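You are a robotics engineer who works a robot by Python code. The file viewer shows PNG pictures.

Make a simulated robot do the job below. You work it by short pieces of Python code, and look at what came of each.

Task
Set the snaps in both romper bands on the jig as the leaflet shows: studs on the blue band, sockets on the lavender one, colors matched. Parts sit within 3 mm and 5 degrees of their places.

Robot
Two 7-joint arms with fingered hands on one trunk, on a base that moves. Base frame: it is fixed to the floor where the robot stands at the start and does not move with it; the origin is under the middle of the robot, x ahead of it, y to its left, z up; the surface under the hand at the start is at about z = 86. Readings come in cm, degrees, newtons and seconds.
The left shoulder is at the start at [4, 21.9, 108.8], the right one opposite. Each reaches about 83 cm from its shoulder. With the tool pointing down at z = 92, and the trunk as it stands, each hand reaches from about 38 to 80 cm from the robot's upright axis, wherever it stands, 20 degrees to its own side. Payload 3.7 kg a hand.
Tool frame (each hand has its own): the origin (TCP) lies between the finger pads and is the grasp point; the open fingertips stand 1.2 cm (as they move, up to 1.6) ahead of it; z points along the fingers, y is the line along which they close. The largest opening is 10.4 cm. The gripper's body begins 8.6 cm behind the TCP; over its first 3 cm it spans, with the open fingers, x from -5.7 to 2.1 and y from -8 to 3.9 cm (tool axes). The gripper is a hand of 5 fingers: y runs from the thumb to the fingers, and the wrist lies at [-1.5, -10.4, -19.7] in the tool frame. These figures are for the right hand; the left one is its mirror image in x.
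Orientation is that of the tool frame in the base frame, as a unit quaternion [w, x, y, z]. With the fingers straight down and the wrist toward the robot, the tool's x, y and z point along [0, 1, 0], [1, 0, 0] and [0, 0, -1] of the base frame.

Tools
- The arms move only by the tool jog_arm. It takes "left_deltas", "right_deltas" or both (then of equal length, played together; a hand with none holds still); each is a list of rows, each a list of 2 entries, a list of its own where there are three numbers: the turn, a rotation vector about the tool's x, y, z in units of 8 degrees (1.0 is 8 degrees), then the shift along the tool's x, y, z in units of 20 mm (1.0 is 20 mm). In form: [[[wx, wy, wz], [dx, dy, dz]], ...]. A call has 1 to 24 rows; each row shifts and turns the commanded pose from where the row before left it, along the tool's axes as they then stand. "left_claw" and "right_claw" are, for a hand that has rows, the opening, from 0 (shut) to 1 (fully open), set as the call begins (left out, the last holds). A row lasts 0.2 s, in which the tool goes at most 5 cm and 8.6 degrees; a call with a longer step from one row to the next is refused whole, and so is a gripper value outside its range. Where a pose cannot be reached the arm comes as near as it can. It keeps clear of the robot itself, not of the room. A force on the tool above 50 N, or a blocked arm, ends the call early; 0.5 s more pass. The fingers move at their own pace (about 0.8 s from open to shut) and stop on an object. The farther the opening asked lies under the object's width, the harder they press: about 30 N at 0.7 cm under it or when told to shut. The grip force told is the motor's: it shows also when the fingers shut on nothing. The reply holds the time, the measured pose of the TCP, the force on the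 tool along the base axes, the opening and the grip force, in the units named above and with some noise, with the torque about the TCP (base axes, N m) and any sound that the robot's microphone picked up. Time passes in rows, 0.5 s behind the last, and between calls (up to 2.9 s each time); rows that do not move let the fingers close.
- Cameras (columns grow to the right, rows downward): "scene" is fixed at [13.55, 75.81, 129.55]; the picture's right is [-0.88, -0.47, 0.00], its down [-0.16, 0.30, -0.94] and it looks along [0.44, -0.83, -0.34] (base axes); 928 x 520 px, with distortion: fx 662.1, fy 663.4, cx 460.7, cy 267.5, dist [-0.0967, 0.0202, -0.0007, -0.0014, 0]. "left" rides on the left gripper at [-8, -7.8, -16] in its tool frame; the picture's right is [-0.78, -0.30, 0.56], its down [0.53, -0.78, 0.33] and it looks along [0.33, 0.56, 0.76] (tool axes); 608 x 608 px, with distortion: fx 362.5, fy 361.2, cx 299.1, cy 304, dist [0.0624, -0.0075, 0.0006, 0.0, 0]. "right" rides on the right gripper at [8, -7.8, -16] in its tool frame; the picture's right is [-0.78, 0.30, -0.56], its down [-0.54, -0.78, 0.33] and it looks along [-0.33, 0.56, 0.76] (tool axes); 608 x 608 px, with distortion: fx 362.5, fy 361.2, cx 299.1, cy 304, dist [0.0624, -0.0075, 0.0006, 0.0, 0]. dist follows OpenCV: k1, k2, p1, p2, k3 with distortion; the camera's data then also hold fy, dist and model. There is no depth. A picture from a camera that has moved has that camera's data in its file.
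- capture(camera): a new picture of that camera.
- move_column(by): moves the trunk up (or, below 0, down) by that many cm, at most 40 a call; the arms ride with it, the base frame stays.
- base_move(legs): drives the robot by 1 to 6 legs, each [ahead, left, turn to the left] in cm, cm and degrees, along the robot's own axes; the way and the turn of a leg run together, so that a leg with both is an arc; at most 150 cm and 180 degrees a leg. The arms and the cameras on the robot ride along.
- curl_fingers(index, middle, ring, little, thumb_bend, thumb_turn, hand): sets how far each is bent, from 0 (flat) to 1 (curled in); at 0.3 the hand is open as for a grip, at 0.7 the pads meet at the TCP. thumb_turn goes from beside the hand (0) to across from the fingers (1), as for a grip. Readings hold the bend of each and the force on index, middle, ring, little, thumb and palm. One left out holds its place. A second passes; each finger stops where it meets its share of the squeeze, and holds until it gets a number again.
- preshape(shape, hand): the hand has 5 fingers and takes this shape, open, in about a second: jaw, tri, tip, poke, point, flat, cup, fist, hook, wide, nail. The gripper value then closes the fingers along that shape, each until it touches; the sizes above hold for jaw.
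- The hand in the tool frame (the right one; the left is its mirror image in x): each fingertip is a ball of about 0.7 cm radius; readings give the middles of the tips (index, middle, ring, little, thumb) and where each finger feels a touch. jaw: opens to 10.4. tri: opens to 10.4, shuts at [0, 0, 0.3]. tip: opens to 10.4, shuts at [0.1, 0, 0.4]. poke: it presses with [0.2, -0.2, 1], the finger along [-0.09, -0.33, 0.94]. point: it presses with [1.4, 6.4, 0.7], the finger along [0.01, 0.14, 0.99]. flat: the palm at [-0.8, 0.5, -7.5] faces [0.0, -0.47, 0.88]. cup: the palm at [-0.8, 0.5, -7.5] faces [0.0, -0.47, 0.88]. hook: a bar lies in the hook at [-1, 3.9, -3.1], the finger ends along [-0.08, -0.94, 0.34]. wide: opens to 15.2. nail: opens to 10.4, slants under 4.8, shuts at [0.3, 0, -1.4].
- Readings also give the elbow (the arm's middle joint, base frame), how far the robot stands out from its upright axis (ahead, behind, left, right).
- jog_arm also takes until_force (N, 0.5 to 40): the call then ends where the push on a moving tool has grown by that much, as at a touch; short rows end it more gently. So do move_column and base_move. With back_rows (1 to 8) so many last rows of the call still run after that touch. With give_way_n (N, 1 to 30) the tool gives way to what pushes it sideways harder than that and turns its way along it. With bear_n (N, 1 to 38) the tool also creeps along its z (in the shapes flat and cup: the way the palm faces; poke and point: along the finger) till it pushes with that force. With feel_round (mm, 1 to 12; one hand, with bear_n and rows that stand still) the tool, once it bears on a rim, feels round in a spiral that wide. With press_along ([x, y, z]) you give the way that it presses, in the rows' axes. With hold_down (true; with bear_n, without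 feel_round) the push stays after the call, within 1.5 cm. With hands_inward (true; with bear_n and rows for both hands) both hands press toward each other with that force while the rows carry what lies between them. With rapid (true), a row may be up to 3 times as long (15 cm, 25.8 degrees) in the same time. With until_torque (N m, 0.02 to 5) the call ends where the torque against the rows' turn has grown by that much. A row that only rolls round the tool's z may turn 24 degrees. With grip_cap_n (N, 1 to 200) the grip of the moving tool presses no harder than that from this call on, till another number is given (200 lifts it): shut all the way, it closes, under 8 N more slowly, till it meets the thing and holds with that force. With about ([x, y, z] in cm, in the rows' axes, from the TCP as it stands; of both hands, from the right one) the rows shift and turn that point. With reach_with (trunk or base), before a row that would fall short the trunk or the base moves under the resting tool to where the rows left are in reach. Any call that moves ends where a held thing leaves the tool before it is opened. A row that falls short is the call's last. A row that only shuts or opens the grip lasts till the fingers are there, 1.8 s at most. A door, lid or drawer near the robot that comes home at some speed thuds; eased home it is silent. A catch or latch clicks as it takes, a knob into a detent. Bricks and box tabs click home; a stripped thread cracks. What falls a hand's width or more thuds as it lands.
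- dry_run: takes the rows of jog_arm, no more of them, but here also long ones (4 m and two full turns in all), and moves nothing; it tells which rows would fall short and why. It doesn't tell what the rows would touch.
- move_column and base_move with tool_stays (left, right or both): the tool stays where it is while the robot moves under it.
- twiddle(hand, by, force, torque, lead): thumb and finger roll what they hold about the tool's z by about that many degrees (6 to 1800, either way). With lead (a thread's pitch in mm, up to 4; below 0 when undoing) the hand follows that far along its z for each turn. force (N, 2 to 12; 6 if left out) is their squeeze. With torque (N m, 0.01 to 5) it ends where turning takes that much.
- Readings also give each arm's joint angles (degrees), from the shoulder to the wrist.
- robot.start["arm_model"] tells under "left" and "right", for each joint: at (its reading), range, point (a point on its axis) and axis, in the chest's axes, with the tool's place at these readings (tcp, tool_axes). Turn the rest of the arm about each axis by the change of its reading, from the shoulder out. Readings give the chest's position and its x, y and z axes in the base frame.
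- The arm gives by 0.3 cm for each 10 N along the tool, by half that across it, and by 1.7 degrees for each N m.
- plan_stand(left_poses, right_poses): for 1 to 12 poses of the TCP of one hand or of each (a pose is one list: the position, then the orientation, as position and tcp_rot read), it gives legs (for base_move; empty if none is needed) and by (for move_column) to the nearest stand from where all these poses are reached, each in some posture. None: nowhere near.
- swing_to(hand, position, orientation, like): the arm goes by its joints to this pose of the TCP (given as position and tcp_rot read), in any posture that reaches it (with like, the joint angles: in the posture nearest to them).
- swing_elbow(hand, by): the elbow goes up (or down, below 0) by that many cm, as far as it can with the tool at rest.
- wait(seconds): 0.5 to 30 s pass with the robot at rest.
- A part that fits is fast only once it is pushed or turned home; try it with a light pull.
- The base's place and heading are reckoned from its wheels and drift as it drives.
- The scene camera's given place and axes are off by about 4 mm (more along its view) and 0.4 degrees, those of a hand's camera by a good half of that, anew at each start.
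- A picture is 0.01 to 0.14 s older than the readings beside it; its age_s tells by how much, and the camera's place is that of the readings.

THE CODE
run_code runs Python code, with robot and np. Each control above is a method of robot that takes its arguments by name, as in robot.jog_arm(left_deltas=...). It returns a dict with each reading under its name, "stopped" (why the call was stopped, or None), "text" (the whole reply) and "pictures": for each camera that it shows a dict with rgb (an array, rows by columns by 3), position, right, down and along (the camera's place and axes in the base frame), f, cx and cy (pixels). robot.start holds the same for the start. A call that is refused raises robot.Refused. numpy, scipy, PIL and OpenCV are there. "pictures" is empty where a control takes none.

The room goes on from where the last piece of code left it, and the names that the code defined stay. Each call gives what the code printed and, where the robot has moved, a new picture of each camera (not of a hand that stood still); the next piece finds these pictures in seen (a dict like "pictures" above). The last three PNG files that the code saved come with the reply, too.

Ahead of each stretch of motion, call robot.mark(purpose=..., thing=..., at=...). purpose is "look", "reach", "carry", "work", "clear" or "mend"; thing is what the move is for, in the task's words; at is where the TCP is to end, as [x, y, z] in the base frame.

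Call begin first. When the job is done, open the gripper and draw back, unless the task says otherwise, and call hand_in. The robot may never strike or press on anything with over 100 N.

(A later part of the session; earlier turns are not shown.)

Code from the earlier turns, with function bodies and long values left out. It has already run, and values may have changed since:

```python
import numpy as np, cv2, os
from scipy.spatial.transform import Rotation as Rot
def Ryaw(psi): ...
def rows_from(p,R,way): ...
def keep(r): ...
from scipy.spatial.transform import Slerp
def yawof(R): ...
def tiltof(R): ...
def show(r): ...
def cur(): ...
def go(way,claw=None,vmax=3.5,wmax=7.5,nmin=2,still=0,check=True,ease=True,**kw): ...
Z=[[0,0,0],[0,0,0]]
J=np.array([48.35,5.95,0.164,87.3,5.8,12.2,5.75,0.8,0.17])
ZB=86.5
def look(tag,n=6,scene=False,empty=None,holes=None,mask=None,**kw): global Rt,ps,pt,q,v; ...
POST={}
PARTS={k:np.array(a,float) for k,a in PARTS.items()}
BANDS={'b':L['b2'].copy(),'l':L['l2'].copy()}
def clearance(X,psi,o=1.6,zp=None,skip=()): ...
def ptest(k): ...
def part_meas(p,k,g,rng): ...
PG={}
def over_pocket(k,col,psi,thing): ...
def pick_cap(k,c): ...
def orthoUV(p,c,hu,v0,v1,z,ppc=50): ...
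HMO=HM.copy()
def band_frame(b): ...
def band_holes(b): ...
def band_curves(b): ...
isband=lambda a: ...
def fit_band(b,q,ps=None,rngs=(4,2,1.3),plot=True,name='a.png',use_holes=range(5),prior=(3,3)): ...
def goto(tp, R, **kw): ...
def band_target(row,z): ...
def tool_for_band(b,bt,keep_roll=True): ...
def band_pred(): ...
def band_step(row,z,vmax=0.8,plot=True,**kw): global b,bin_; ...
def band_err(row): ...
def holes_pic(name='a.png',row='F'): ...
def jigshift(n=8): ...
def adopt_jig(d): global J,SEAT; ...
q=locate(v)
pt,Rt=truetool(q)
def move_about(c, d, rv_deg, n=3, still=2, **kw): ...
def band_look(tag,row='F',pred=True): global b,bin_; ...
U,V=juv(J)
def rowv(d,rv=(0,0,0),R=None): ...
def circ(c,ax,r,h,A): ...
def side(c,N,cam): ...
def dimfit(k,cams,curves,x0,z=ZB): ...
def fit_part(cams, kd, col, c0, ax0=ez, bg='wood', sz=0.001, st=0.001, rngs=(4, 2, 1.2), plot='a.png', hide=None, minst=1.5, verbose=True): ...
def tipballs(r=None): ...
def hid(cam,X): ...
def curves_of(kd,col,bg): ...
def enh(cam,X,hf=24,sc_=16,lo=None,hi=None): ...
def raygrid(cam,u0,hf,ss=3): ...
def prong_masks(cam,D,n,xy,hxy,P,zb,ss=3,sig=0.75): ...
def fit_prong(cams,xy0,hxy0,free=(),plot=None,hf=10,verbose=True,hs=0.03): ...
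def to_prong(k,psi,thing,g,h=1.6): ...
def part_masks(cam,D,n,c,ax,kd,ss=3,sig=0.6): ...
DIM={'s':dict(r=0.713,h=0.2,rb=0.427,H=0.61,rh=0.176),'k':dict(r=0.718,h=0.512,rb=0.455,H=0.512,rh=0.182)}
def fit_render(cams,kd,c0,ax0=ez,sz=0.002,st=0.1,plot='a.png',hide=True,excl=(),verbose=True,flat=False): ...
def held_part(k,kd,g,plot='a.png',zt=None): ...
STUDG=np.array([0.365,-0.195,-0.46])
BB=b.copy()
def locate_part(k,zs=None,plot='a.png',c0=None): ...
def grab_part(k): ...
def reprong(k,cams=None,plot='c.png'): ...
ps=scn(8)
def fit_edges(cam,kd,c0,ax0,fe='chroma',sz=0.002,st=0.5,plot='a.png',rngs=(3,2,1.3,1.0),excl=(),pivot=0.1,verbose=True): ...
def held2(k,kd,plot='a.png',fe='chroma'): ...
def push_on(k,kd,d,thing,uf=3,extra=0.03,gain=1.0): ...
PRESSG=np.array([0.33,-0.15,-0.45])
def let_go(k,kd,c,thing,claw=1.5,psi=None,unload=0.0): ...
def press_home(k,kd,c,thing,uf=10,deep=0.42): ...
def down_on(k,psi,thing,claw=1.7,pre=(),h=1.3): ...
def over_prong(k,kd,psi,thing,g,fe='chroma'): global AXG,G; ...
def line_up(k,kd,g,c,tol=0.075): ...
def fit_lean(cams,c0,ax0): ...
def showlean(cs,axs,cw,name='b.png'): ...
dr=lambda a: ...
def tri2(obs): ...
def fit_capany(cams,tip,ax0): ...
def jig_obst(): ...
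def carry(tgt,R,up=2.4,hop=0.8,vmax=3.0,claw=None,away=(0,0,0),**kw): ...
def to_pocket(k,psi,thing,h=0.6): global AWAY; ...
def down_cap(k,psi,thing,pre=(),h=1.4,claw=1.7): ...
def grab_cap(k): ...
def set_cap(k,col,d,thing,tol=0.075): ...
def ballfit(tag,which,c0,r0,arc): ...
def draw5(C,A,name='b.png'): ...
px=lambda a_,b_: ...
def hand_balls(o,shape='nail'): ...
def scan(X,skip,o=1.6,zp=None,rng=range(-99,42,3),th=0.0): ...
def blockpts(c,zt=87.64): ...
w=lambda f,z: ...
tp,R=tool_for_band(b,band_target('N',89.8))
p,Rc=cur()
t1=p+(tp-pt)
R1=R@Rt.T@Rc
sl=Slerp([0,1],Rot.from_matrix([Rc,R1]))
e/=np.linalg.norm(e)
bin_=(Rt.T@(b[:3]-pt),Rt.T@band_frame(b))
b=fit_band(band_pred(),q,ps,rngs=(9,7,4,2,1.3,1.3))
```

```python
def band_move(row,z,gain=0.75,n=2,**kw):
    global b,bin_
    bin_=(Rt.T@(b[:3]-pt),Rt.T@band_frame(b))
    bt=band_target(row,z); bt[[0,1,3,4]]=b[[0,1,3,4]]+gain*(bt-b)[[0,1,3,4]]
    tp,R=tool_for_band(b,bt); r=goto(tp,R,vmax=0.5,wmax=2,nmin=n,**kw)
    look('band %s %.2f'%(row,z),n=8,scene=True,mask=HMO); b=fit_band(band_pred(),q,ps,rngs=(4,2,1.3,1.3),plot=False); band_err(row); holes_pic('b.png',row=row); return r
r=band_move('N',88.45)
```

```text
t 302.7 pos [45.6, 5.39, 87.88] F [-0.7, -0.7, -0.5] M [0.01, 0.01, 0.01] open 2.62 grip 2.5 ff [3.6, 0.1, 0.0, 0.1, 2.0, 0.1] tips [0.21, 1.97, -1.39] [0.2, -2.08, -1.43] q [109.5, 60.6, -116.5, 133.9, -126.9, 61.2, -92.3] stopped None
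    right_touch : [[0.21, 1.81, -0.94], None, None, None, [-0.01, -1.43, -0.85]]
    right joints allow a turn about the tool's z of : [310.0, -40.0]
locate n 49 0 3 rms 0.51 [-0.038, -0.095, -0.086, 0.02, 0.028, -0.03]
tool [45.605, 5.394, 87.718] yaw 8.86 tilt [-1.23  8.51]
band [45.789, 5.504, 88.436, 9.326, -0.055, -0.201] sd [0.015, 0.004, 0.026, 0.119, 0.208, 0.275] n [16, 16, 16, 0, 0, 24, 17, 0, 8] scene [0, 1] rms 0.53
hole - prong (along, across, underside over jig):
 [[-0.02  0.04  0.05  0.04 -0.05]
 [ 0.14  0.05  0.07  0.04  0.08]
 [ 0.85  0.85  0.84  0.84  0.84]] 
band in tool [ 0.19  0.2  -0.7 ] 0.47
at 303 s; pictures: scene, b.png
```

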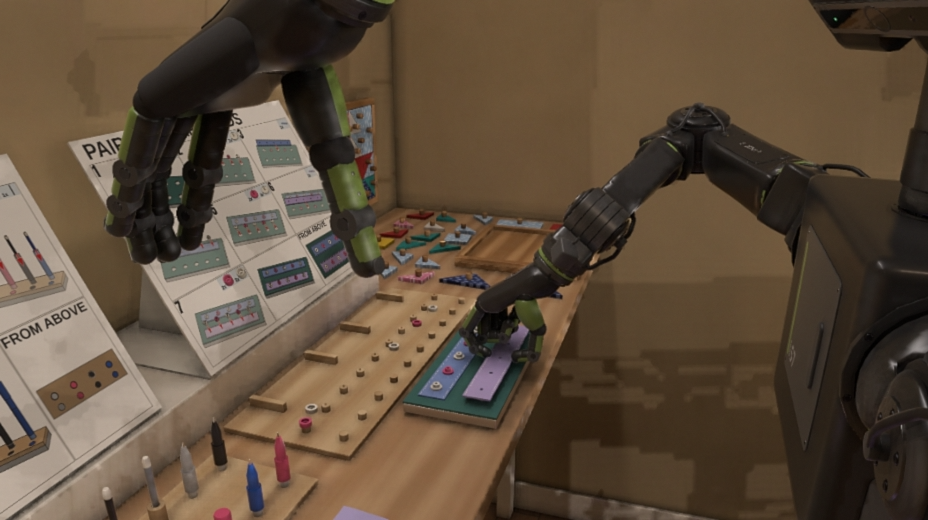

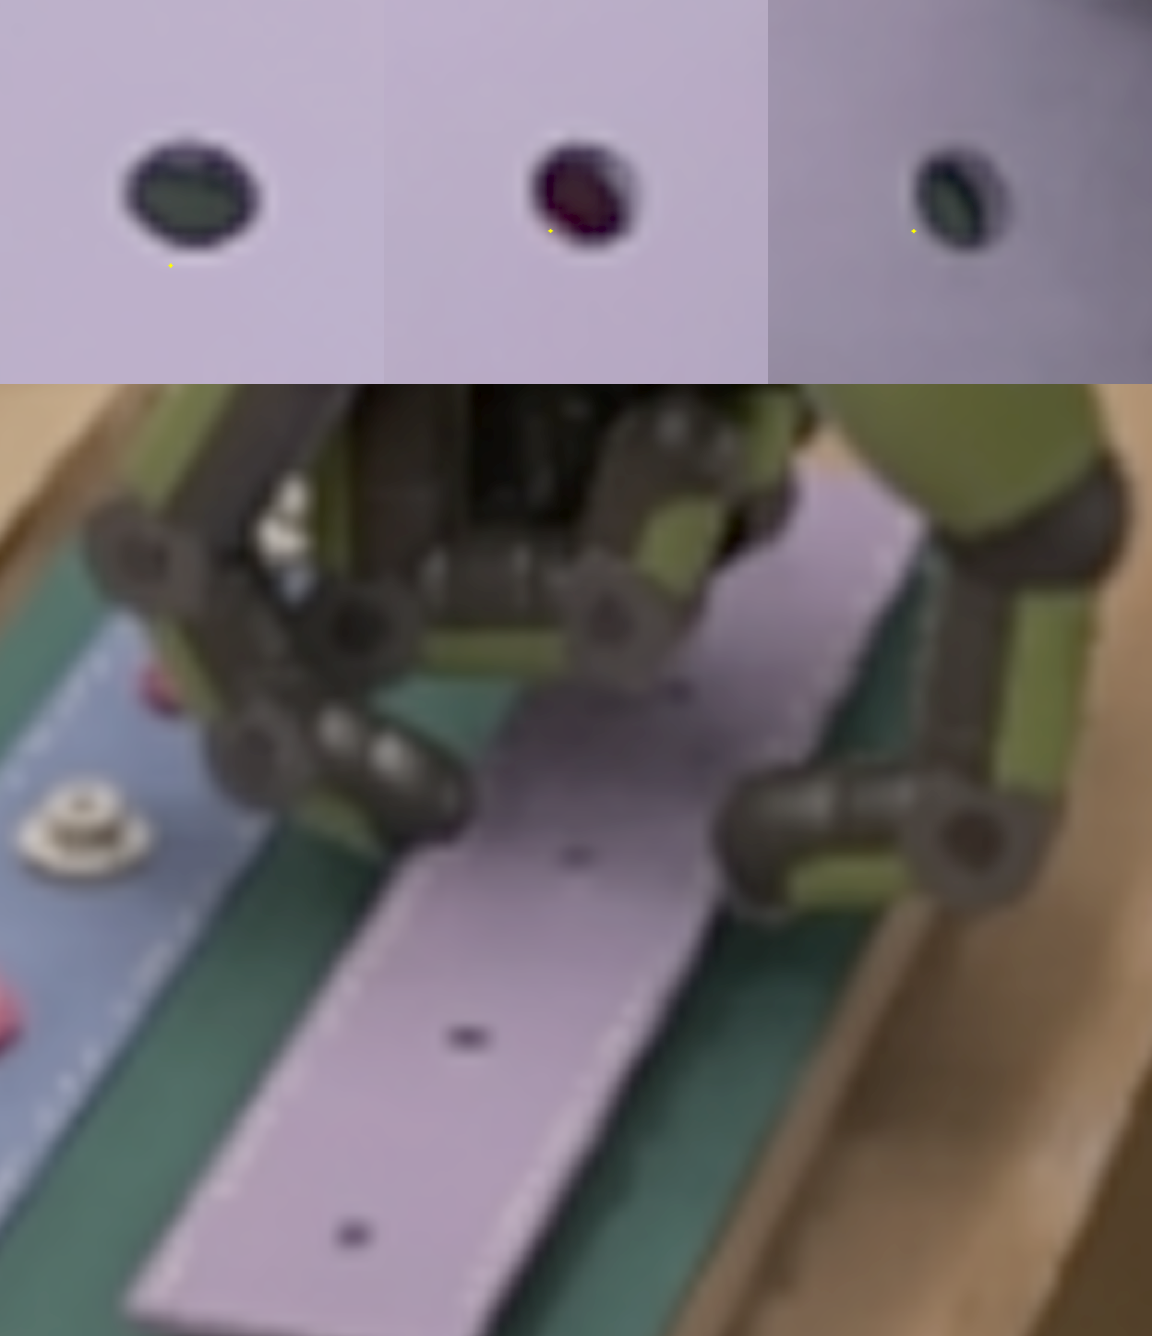

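```python
r=band_move('N',88.02,gain=0.6,n=3,until_force=3)
```

```text
t 303.6 pos [45.5, 5.43, 87.47] F [-0.5, 0.0, 0.6] M [-0.01, 0.0, 0.0] open 2.62 grip 2.7 ff [3.6, 0.0, 0.1, 0.1, 2.1, 0.0] tips [0.21, 1.97, -1.39] [0.2, -2.08, -1.43] q [108.7, 60.6, -116.7, 134.0, -128.0, 61.0, -91.8] stopped None
    right_touch : [[0.2, 1.91, -0.94], None, None, None, [0.0, -1.5, -0.91]]
    right joints allow a turn about the tool's z of : [310.0, -40.0]
locate n 49 0 2 rms 0.70 [0.116, -0.08, -0.098, 0.132, -0.117, 0.012]
tool [45.547, 5.406, 87.298] yaw 8.91 tilt [-1.22  8.51]
band [45.728, 5.517, 88.014, 9.355, -0.036, 0.005] sd [0.014, 0.004, 0.024, 0.127, 0.227, 0.28] n [16, 16, 16, 0, 0, 24, 12, 0, 8] scene [0, 1] rms 0.63
hole - prong (along, across, underside over jig):
 [[-0.05  0.01  0.02  0.02 -0.07]
 [ 0.07 -0.01  0.01 -0.02  0.03]
 [ 0.43  0.42  0.42  0.42  0.42]] 
band in tool [ 0.19  0.2  -0.7 ] 0.45
at 304 s; pictures: scene, right, b.png
```

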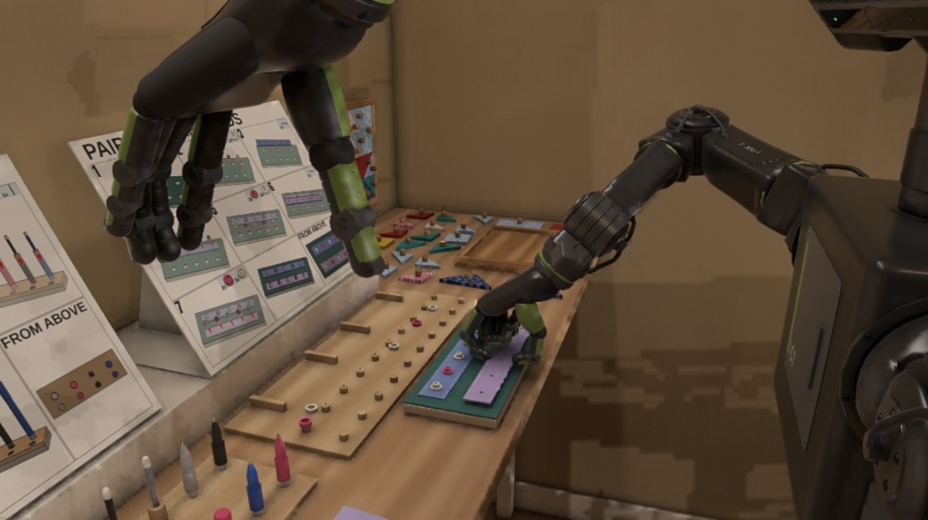

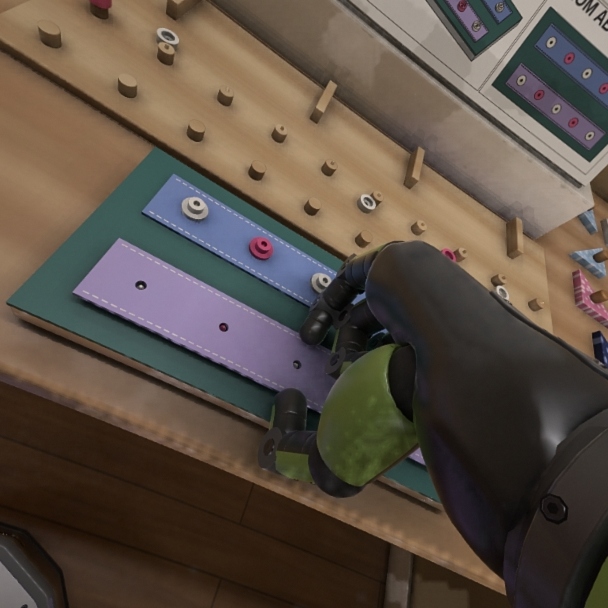

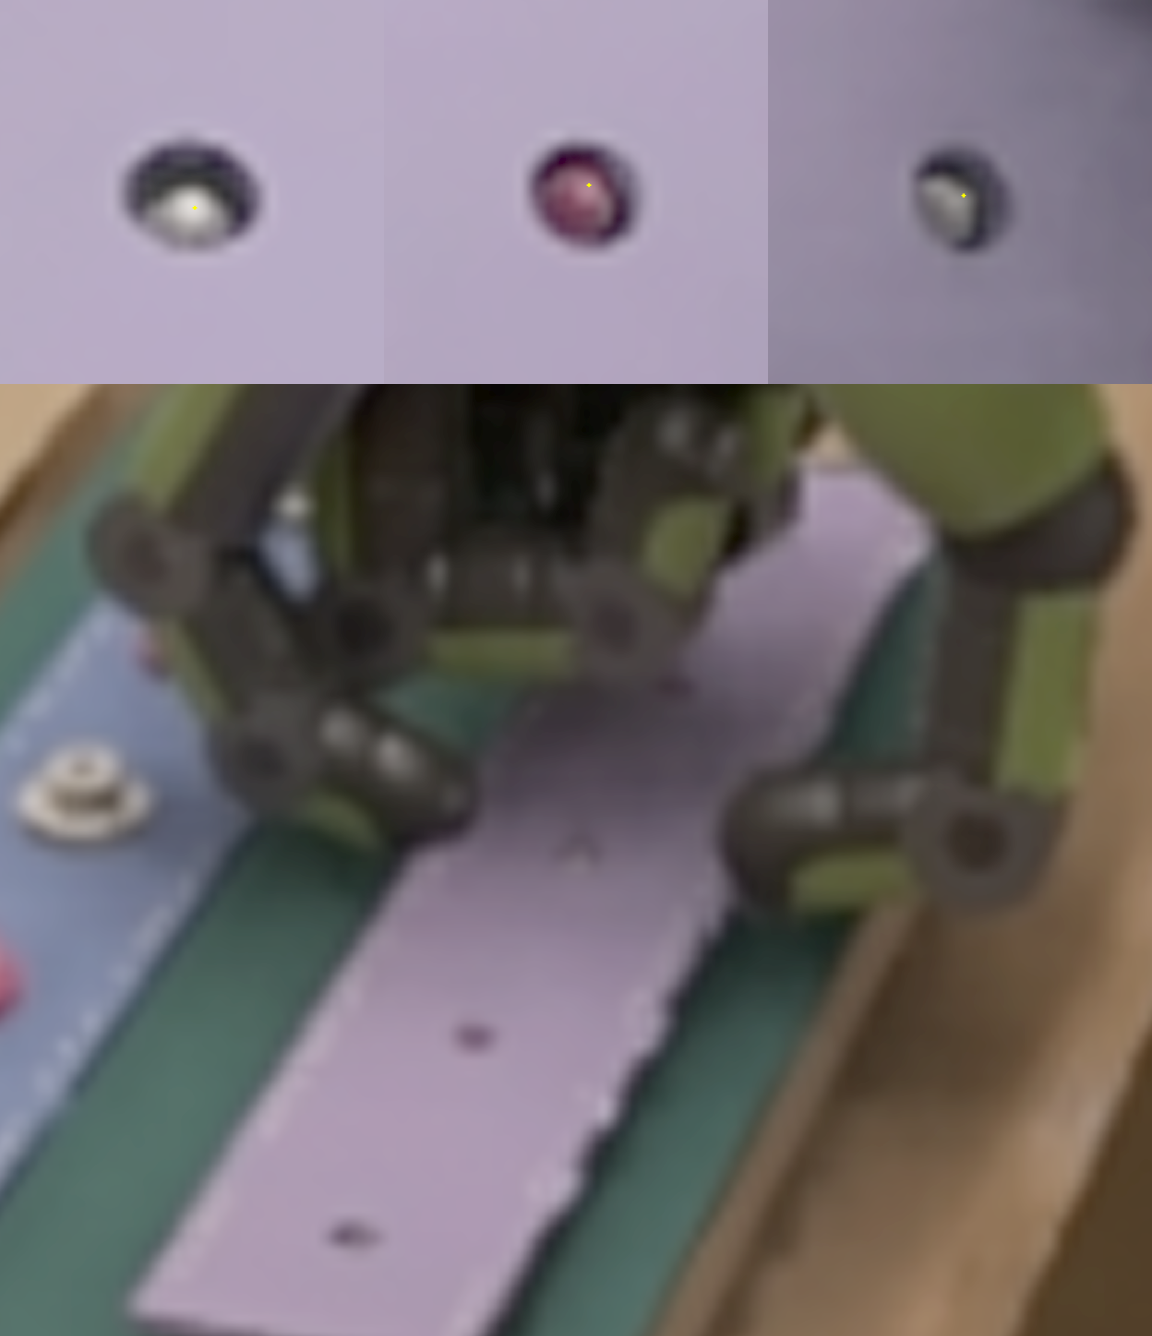

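```python
r=band_move('N',87.6,gain=0.6,n=3,until_force=3)
```

```text
t 304.7 pos [45.33, 5.35, 87.11] F [1.0, 0.3, -0.6] M [-0.01, 0.03, 0.01] open 2.62 grip 2.9 ff [3.7, 0.0, 0.0, 0.0, 2.2, 0.0] tips [0.21, 1.97, -1.39] [0.2, -2.08, -1.43] q [108.1, 60.7, -116.9, 134.1, -128.9, 60.8, -91.5] stopped None
    right_touch : [[0.16, 1.85, -0.89], None, None, None, [0.06, -1.52, -1.01]]
    right joints allow a turn about the tool's z of : [300.0, -40.0]
locate n 48 0 3 rms 0.53 [-0.063, -0.06, -0.042, -0.009, -0.099, 0.012]
tool [45.473, 5.327, 86.941] yaw 8.89 tilt [-1.2   8.45]
band [45.658, 5.44, 87.661, 9.358, 0.05, -0.205] sd [0.014, 0.005, 0.025, 0.128, 0.228, 0.268] n [16, 15, 13, 0, 0, 24, 23, 0, 8] scene [0, 1] rms 0.83
hole - prong (along, across, underside over jig):
 [[ 0.02  0.08  0.09  0.08 -0.01]
 [-0.01 -0.09 -0.07 -0.1  -0.05]
 [ 0.06  0.07  0.07  0.07  0.08]] 
band in tool [ 0.19  0.2  -0.7 ] 0.46
at 305 s; pictures: scene, right, b.png
```

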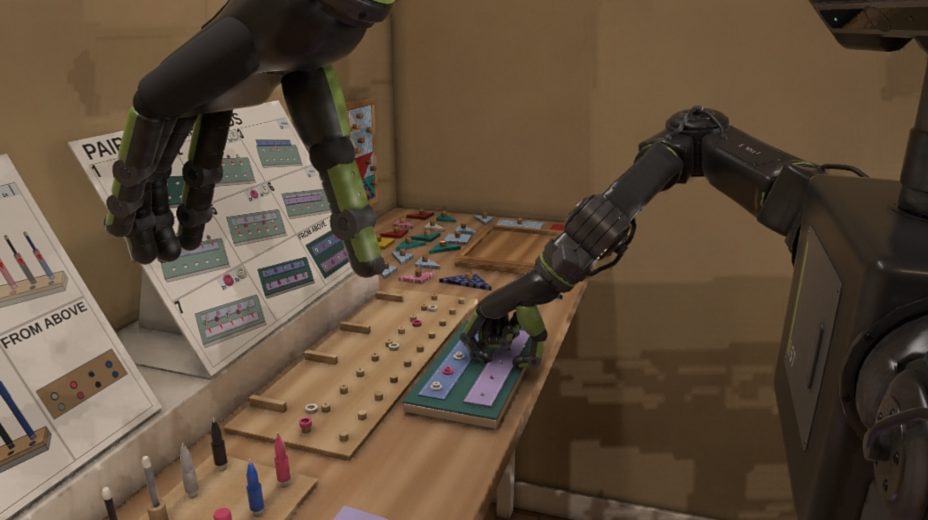

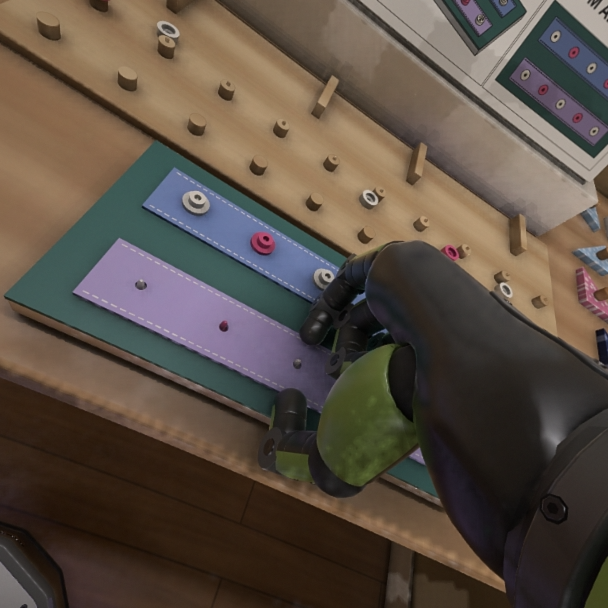

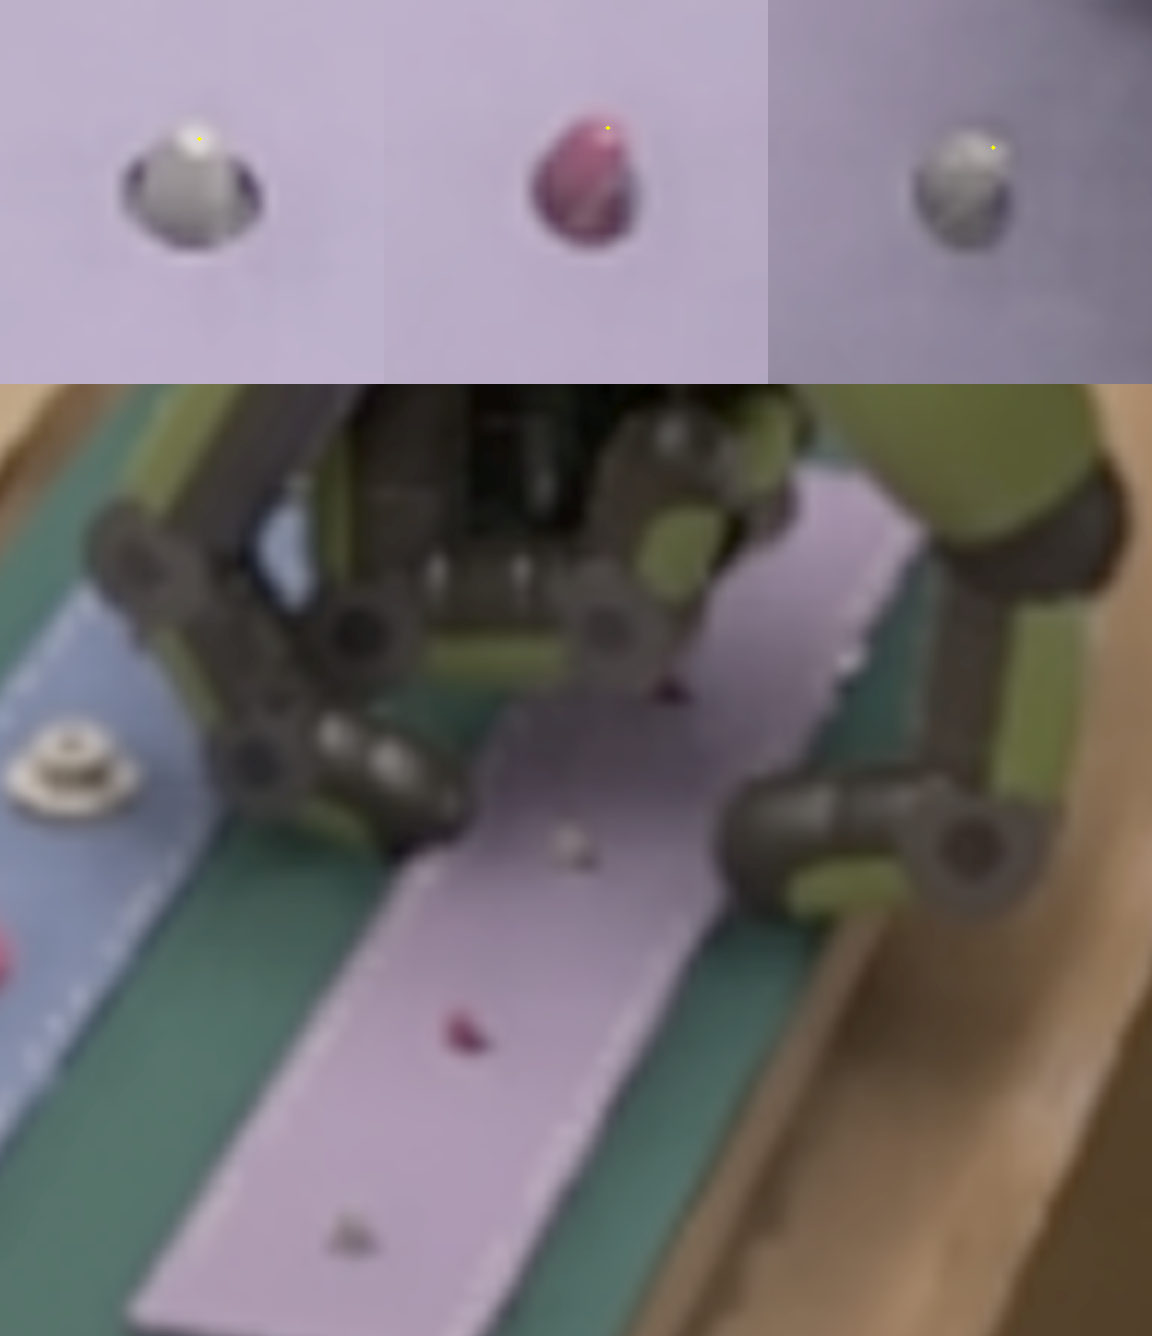

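```python
p,_=cur(); robot.mark(purpose='clear',thing='lavender band',at=[float(a) for a in p+[0,0,1.5]])
r=keep(robot.jog_arm(right_deltas=[rowv([0,0,-0.06]),Z],right_claw=3.6/10.4)); show(r)
look('lav open',n=8,scene=True,mask=HMO); b=fit_band(b,q,ps,rngs=(4,2,1.3,1.3),plot=True); band_err('N'); holes_pic('b.png',row='N')
```

```text
t 305.7 pos [45.59, 5.45, 86.89] F [0.3, 1.2, 2.0] M [-0.04, 0.0, 0.0] open 3.7 grip 0.1 ff [0.6, 0.0, 0.0, 0.0, 1.1, 0.0] tips [0.12, 2.51, -1.45] [0.09, -2.75, -1.5] q [108.1, 60.6, -116.9, 133.8, -128.8, 60.7, -91.6] stopped None
    right_touch : [[-0.23, 2.19, -0.66], None, None, None, [-0.35, -2.76, -0.76]]
    right joints allow a turn about the tool's z of : [300.0, -40.0]
locate n 47 0 3 rms 0.52 [-0.115, -0.075, -0.093, 0.019, -0.014, -0.106]
tool [45.588, 5.346, 86.908] yaw 8.86 tilt [-1.17  8.41]
band [45.82, 5.451, 87.563, 9.217, 0.108, 0.419] sd [0.014, 0.004, 0.026, 0.117, 0.22, 0.27] n [14, 16, 12, 0, 0, 25, 31, 0, 8] scene [0, 1] rms 0.80
hole - prong (along, across, underside over jig):
 [[ 0.04  0.09  0.1   0.1   0.01]
 [ 0.17  0.08  0.09  0.05  0.09]
 [-0.05 -0.04 -0.03 -0.02 -0.01]] 
band in tool [ 0.16  0.25 -0.64] 0.35
at 306 s; pictures: scene, right, a.png, b.png
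```

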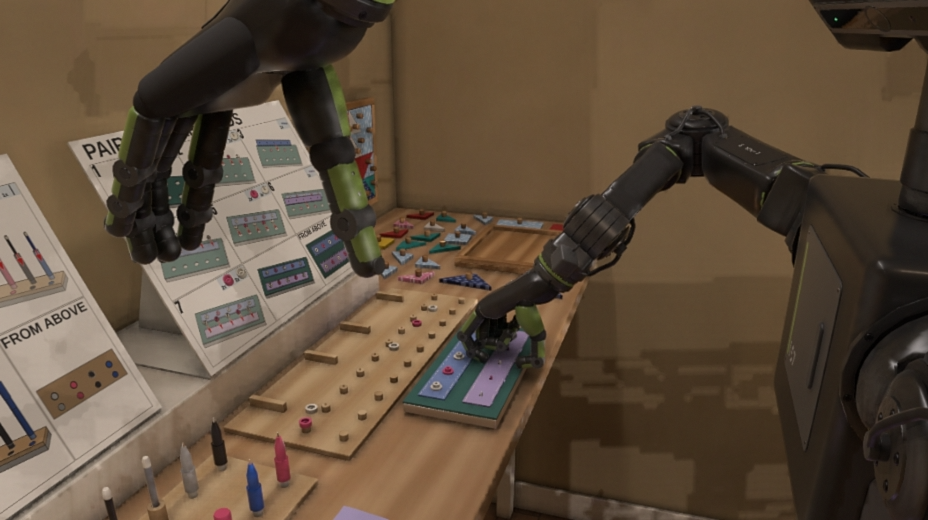

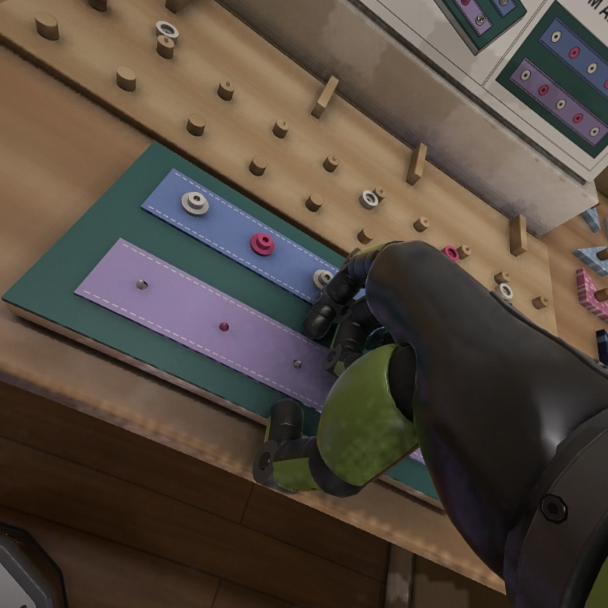

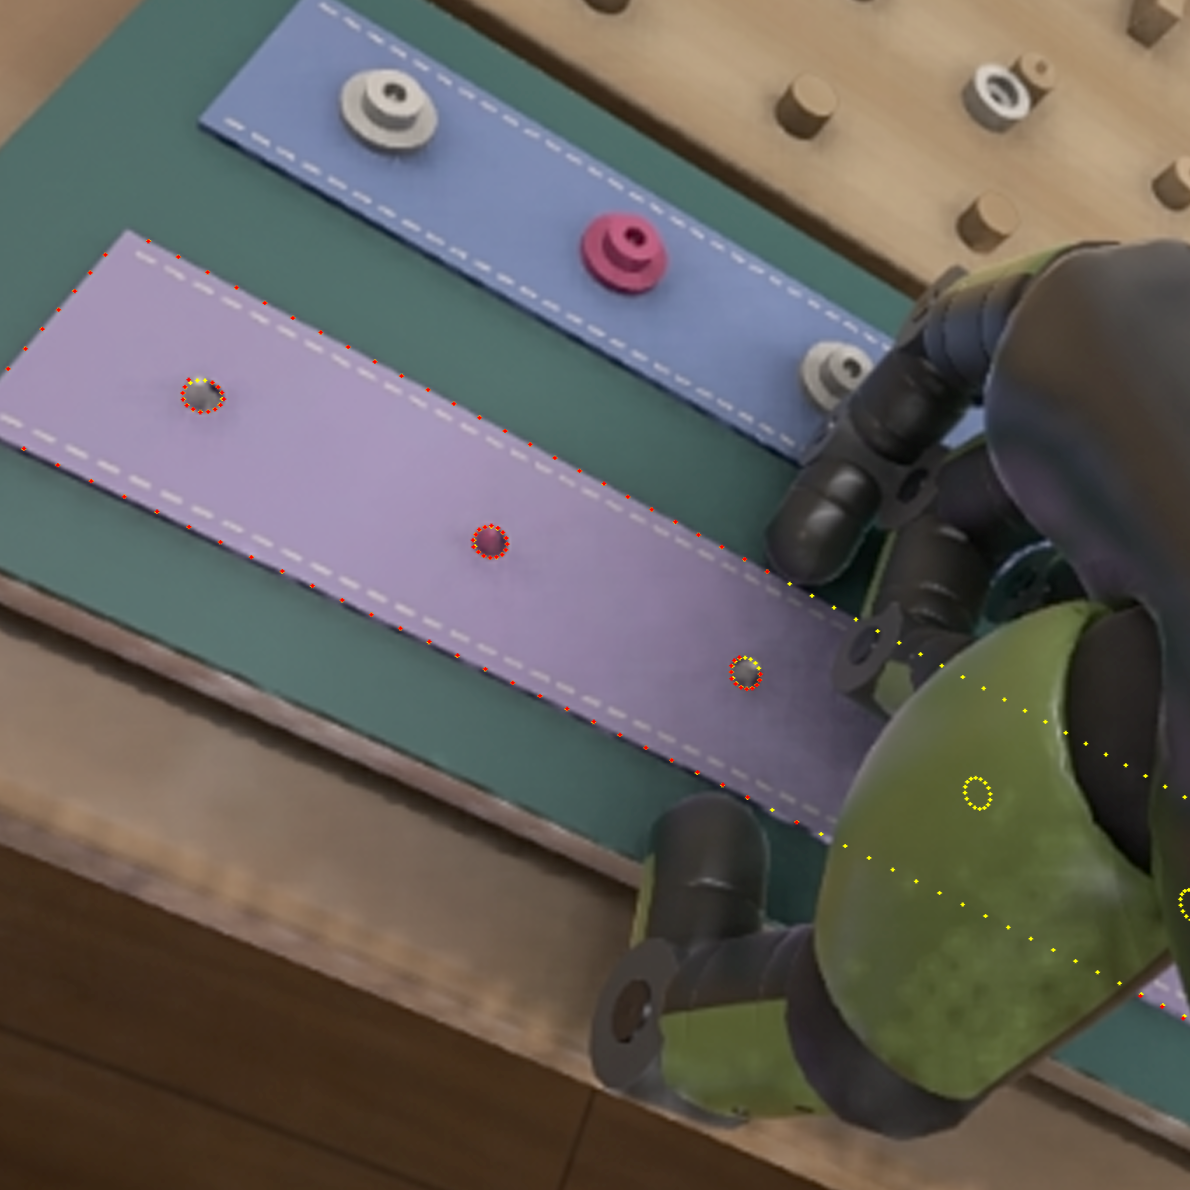

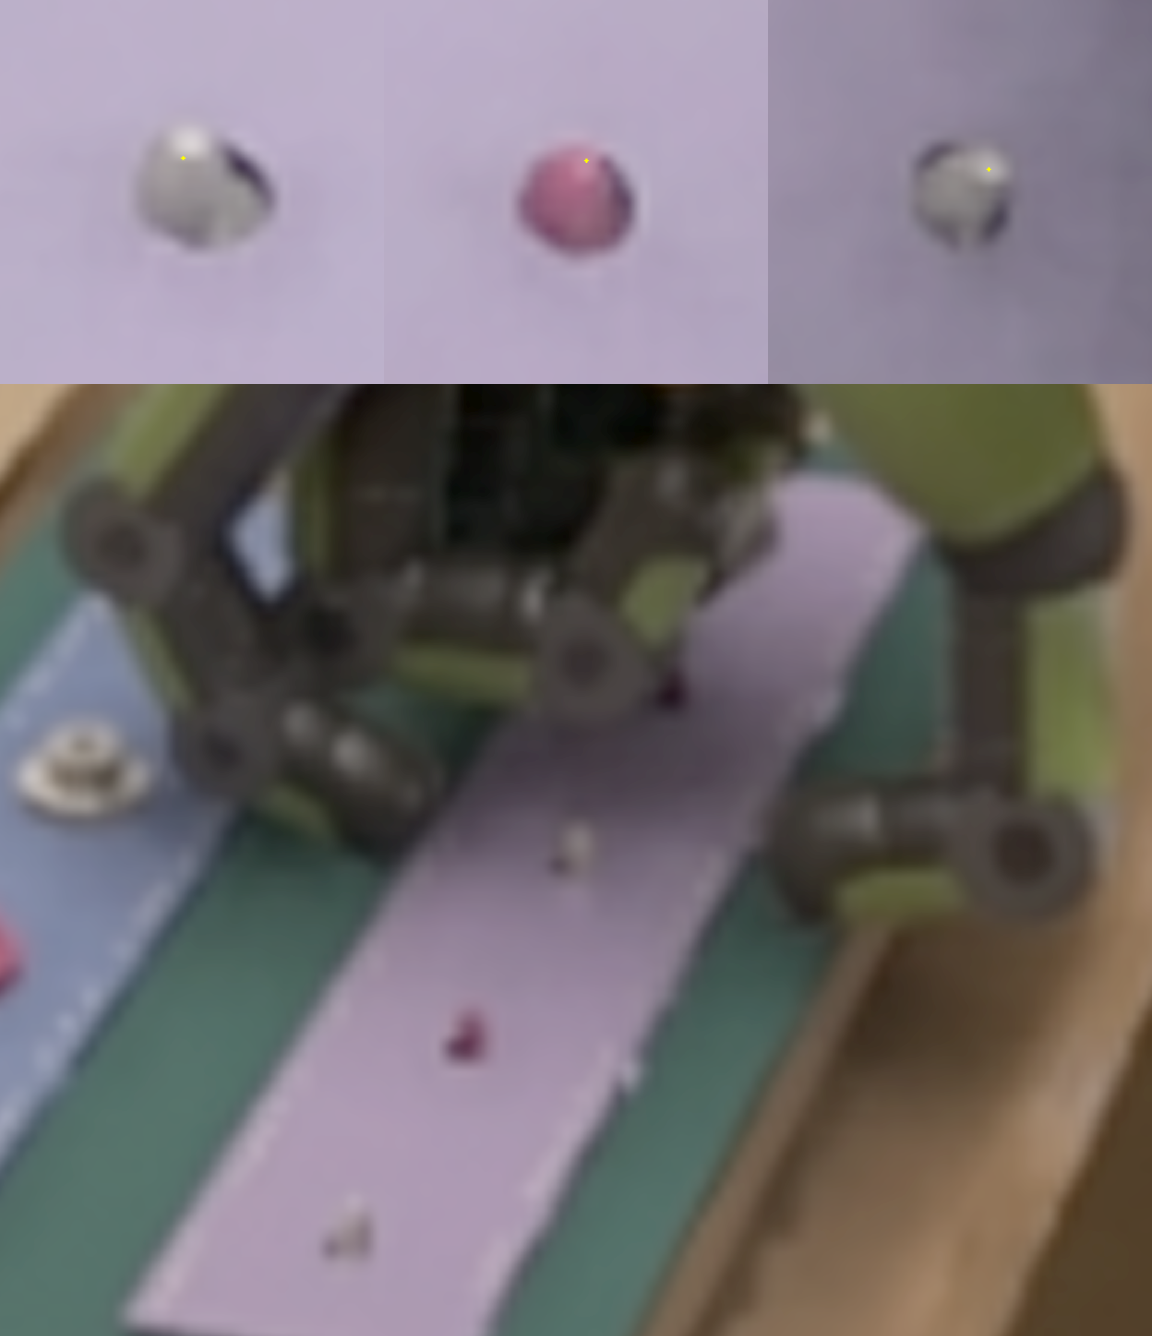

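```python
BBlue=BB.copy(); BB=b.copy(); BB[2]=J[3]+0.25; BB[4:]=0; BANDS.clear(); PARTS['kw1']=np.array([61.775,6.51])
for k in ['kw0','kw1','kw2','kp0']:
    print(k,PARTS[k],scan(PARTS[k],[k],1.9,rng=range(-108,54,3),th=-0.05))
print('kp1',scan(PARTS['kp1'],['kp1'],1.9,zp=ZB+0.8,rng=range(-108,54,6),th=-0.05))
print(PG.keys(), STUDG, PRESSG, DIM)
for k in ['kw0','kw1','kw2','kp0','kp1']:
    print(k,sorted([(round(float(np.linalg.norm(P_[:2]-PARTS[k])),2),n) for n,P_ in POST.items()])[:2])
```

```text
kw0 [61.47 24.77] -108:0.01(f1) -105:0.10(f1) -102:0.18(f1) -99:0.26(f1) -96:0.34(f1) -93:0.42(f1) -90:0.50(f1) -87:0.42(kp1) -84:0.22(kp1) -81:0.01(kp1) -36:0.07(kp1) -33:0.27(kp1) -30:0.45(f1) -27:0.38(f1) -24:0.30(f1) -21:0.22(f1) -18:0.14(f1) -15:0.06(f1) -12:-0.03(f1)
kw1 [61.77  6.51] -78:-0.03(f4) -75:0.16(f4) -72:0.10(f5) -69:0.04(f5) -66:-0.02(f5) 36:0.04(n5) 39:0.21(n5) 42:0.32(f5) 45:0.38(f5) 48:0.44(f5) 51:0.49(f5)
kw2 [63.7 -7.7] -108:0.01(f8) -105:0.07(f7) -102:-0.01(f7) -93:-0.03(f7) -90:0.04(f7) -87:0.14(f7) -84:0.27(f7) -81:0.28(f9) -78:0.14(f9) -75:0.03(f9) -54:-0.00(f9) -51:0.10(f9) -48:0.23(f9) -45:0.38(f9) -42:0.45(f8) -39:0.39(f8) -36:0.32(f8) -33:0.25(f8) -30:0.18(f8) -27:0.11(f8) -24:0.04(f8) -21:-0.03(f8)
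kp0 [63.03 -1.74] 3:-0.02(f7) 6:0.06(f7) 45:0.06(n7) 48:0.24(n7) 51:0.41(n7)
kp1 -108:0.61(f0) -102:0.61(f0) -96:0.61(f0) -90:0.61(f0) -84:0.60(f1) -78:0.62(f0) -72:0.62(f0) -66:0.63(f0) -60:0.63(f0) -54:0.63(f0) -48:0.64(f0) -42:0.63(f0) -36:0.63(f0) -30:0.62(f0) -24:0.62(f0) -18:0.61(f0) -12:0.61(f0) -6:0.60(f0) 0:0.54(n0) 6:0.45(n0) 12:0.45(n0) 18:0.53(n0) 24:0.58(f0) 30:0.58(f0) 36:0.57(f0) 42:0.57(f0) 48:0.57(f0)
dict_keys(['w0', 'w4', 'p0', 'p3', 'sw0', 'sw1', 'sp0', 'sp1', 'kw0', 'kw1', 'kw2', 'kp0', 'kp1']) [ 0.36 -0.2  -0.46] [ 0.33 -0.15 -0.45] {'s': {'r': 0.713, 'h': 0.2, 'rb': 0.427, 'H': 0.61, 'rh': 0.176}, 'k': {'r': 0.718, 'h': 0.512, 'rb': 0.455, 'H': 0.512, 'rh': 0.182}}
kw0 [(1.77, 'f1'), (4.12, 'f0')]
kw1 [(1.12, 'f5'), (3.87, 'n5')]
kw2 [(1.39, 'f8'), (3.49, 'n8')]
kp0 [(1.57, 'f7'), (3.49, 'f6')]
kp1 [(0.06, 'f0'), (4.53, 'f1')]
at 306 s; pictures: none, as the robot has not moved
```

```python
p,Rc=cur(); R1=Ryaw(8); sl=Slerp([0,1],Rot.from_matrix([Rc,R1]))
rows=rows_from(p,Rc,[(p+0.13*V+[0,0,0.35],Rc),(p+0.2*V+[0,0,1.1],sl(0.35).as_matrix()),(p+0.6*V+[0,0,1.9],R1)])
r=keep(robot.jog_arm(right_deltas=rows)); show(r)
look('lav done',n=10,scene=True,mask=HMO); b=fit_band(BB,q,ps,rngs=(4,2,1.3,1.3),plot=True); band_err('N'); holes_pic('b.png',row='N')
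for psi in np.arange(4,13,1.0):
    R=Ryaw(psi); print(psi,clearance(PARTS['kp0']+0.1*R[:2,0],psi,1.85,None,['kp0']))
```

```text
t 307.4 pos [46.16, 5.63, 88.77] F [-0.3, 0.0, -0.7] M [-0.02, -0.06, 0.01] open 3.63 grip 0.1 ff [0.0, 0.0, 0.1, 0.0, 0.1, 0.1] tips [0.12, 2.51, -1.45] [0.25, -2.6, -1.53] q [111.5, 53.4, -115.5, 132.6, -124.1, 70.1, -92.2] stopped None
    right joints allow a turn about the tool's z of : [300.0, -50.0]
locate n 55 0 2 rms 0.71 [0.052, 0.023, 0.024, 0.091, 0.075, 0.005]
tool [46.12, 5.683, 88.745] yaw 8.42 tilt [-0.14  0.23]
band [45.829, 5.436, 87.579, 9.341, -0.062, 0.176] sd [0.007, 0.003, 0.012, 0.055, 0.086, 0.317] n [14, 16, 9, 0, 0, 33, 27, 4, 8] scene [0, 1, 4] rms 0.71
hole - prong (along, across, underside over jig):
 [[ 0.05  0.11  0.12  0.12  0.03]
 [ 0.16  0.08  0.1   0.07  0.11]
 [-0.   -0.01 -0.01 -0.02 -0.02]] 
band in tool [-0.21 -0.32  1.17] 0.92
4.0 (np.float64(0.09240671148063095), 'f7')
5.0 (np.float64(0.11789072615946983), 'f7')
6.0 (np.float64(0.14327657388887471), 'f7')
7.0 (np.float64(0.101723574390857), 'n7')
8.0 (np.float64(0.04083960607824233), 'n7')
9.0 (np.float64(-0.01919448259709633), 'n7')
10.0 (np.float64(-0.07813807395289729), 'n7')
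11.0 (np.float64(-0.13567266037422232), 'n7')
12.0 (np.float64(-0.19137118119022678), 'n7')
at 307 s; pictures: scene, right, a.png, b.png
```

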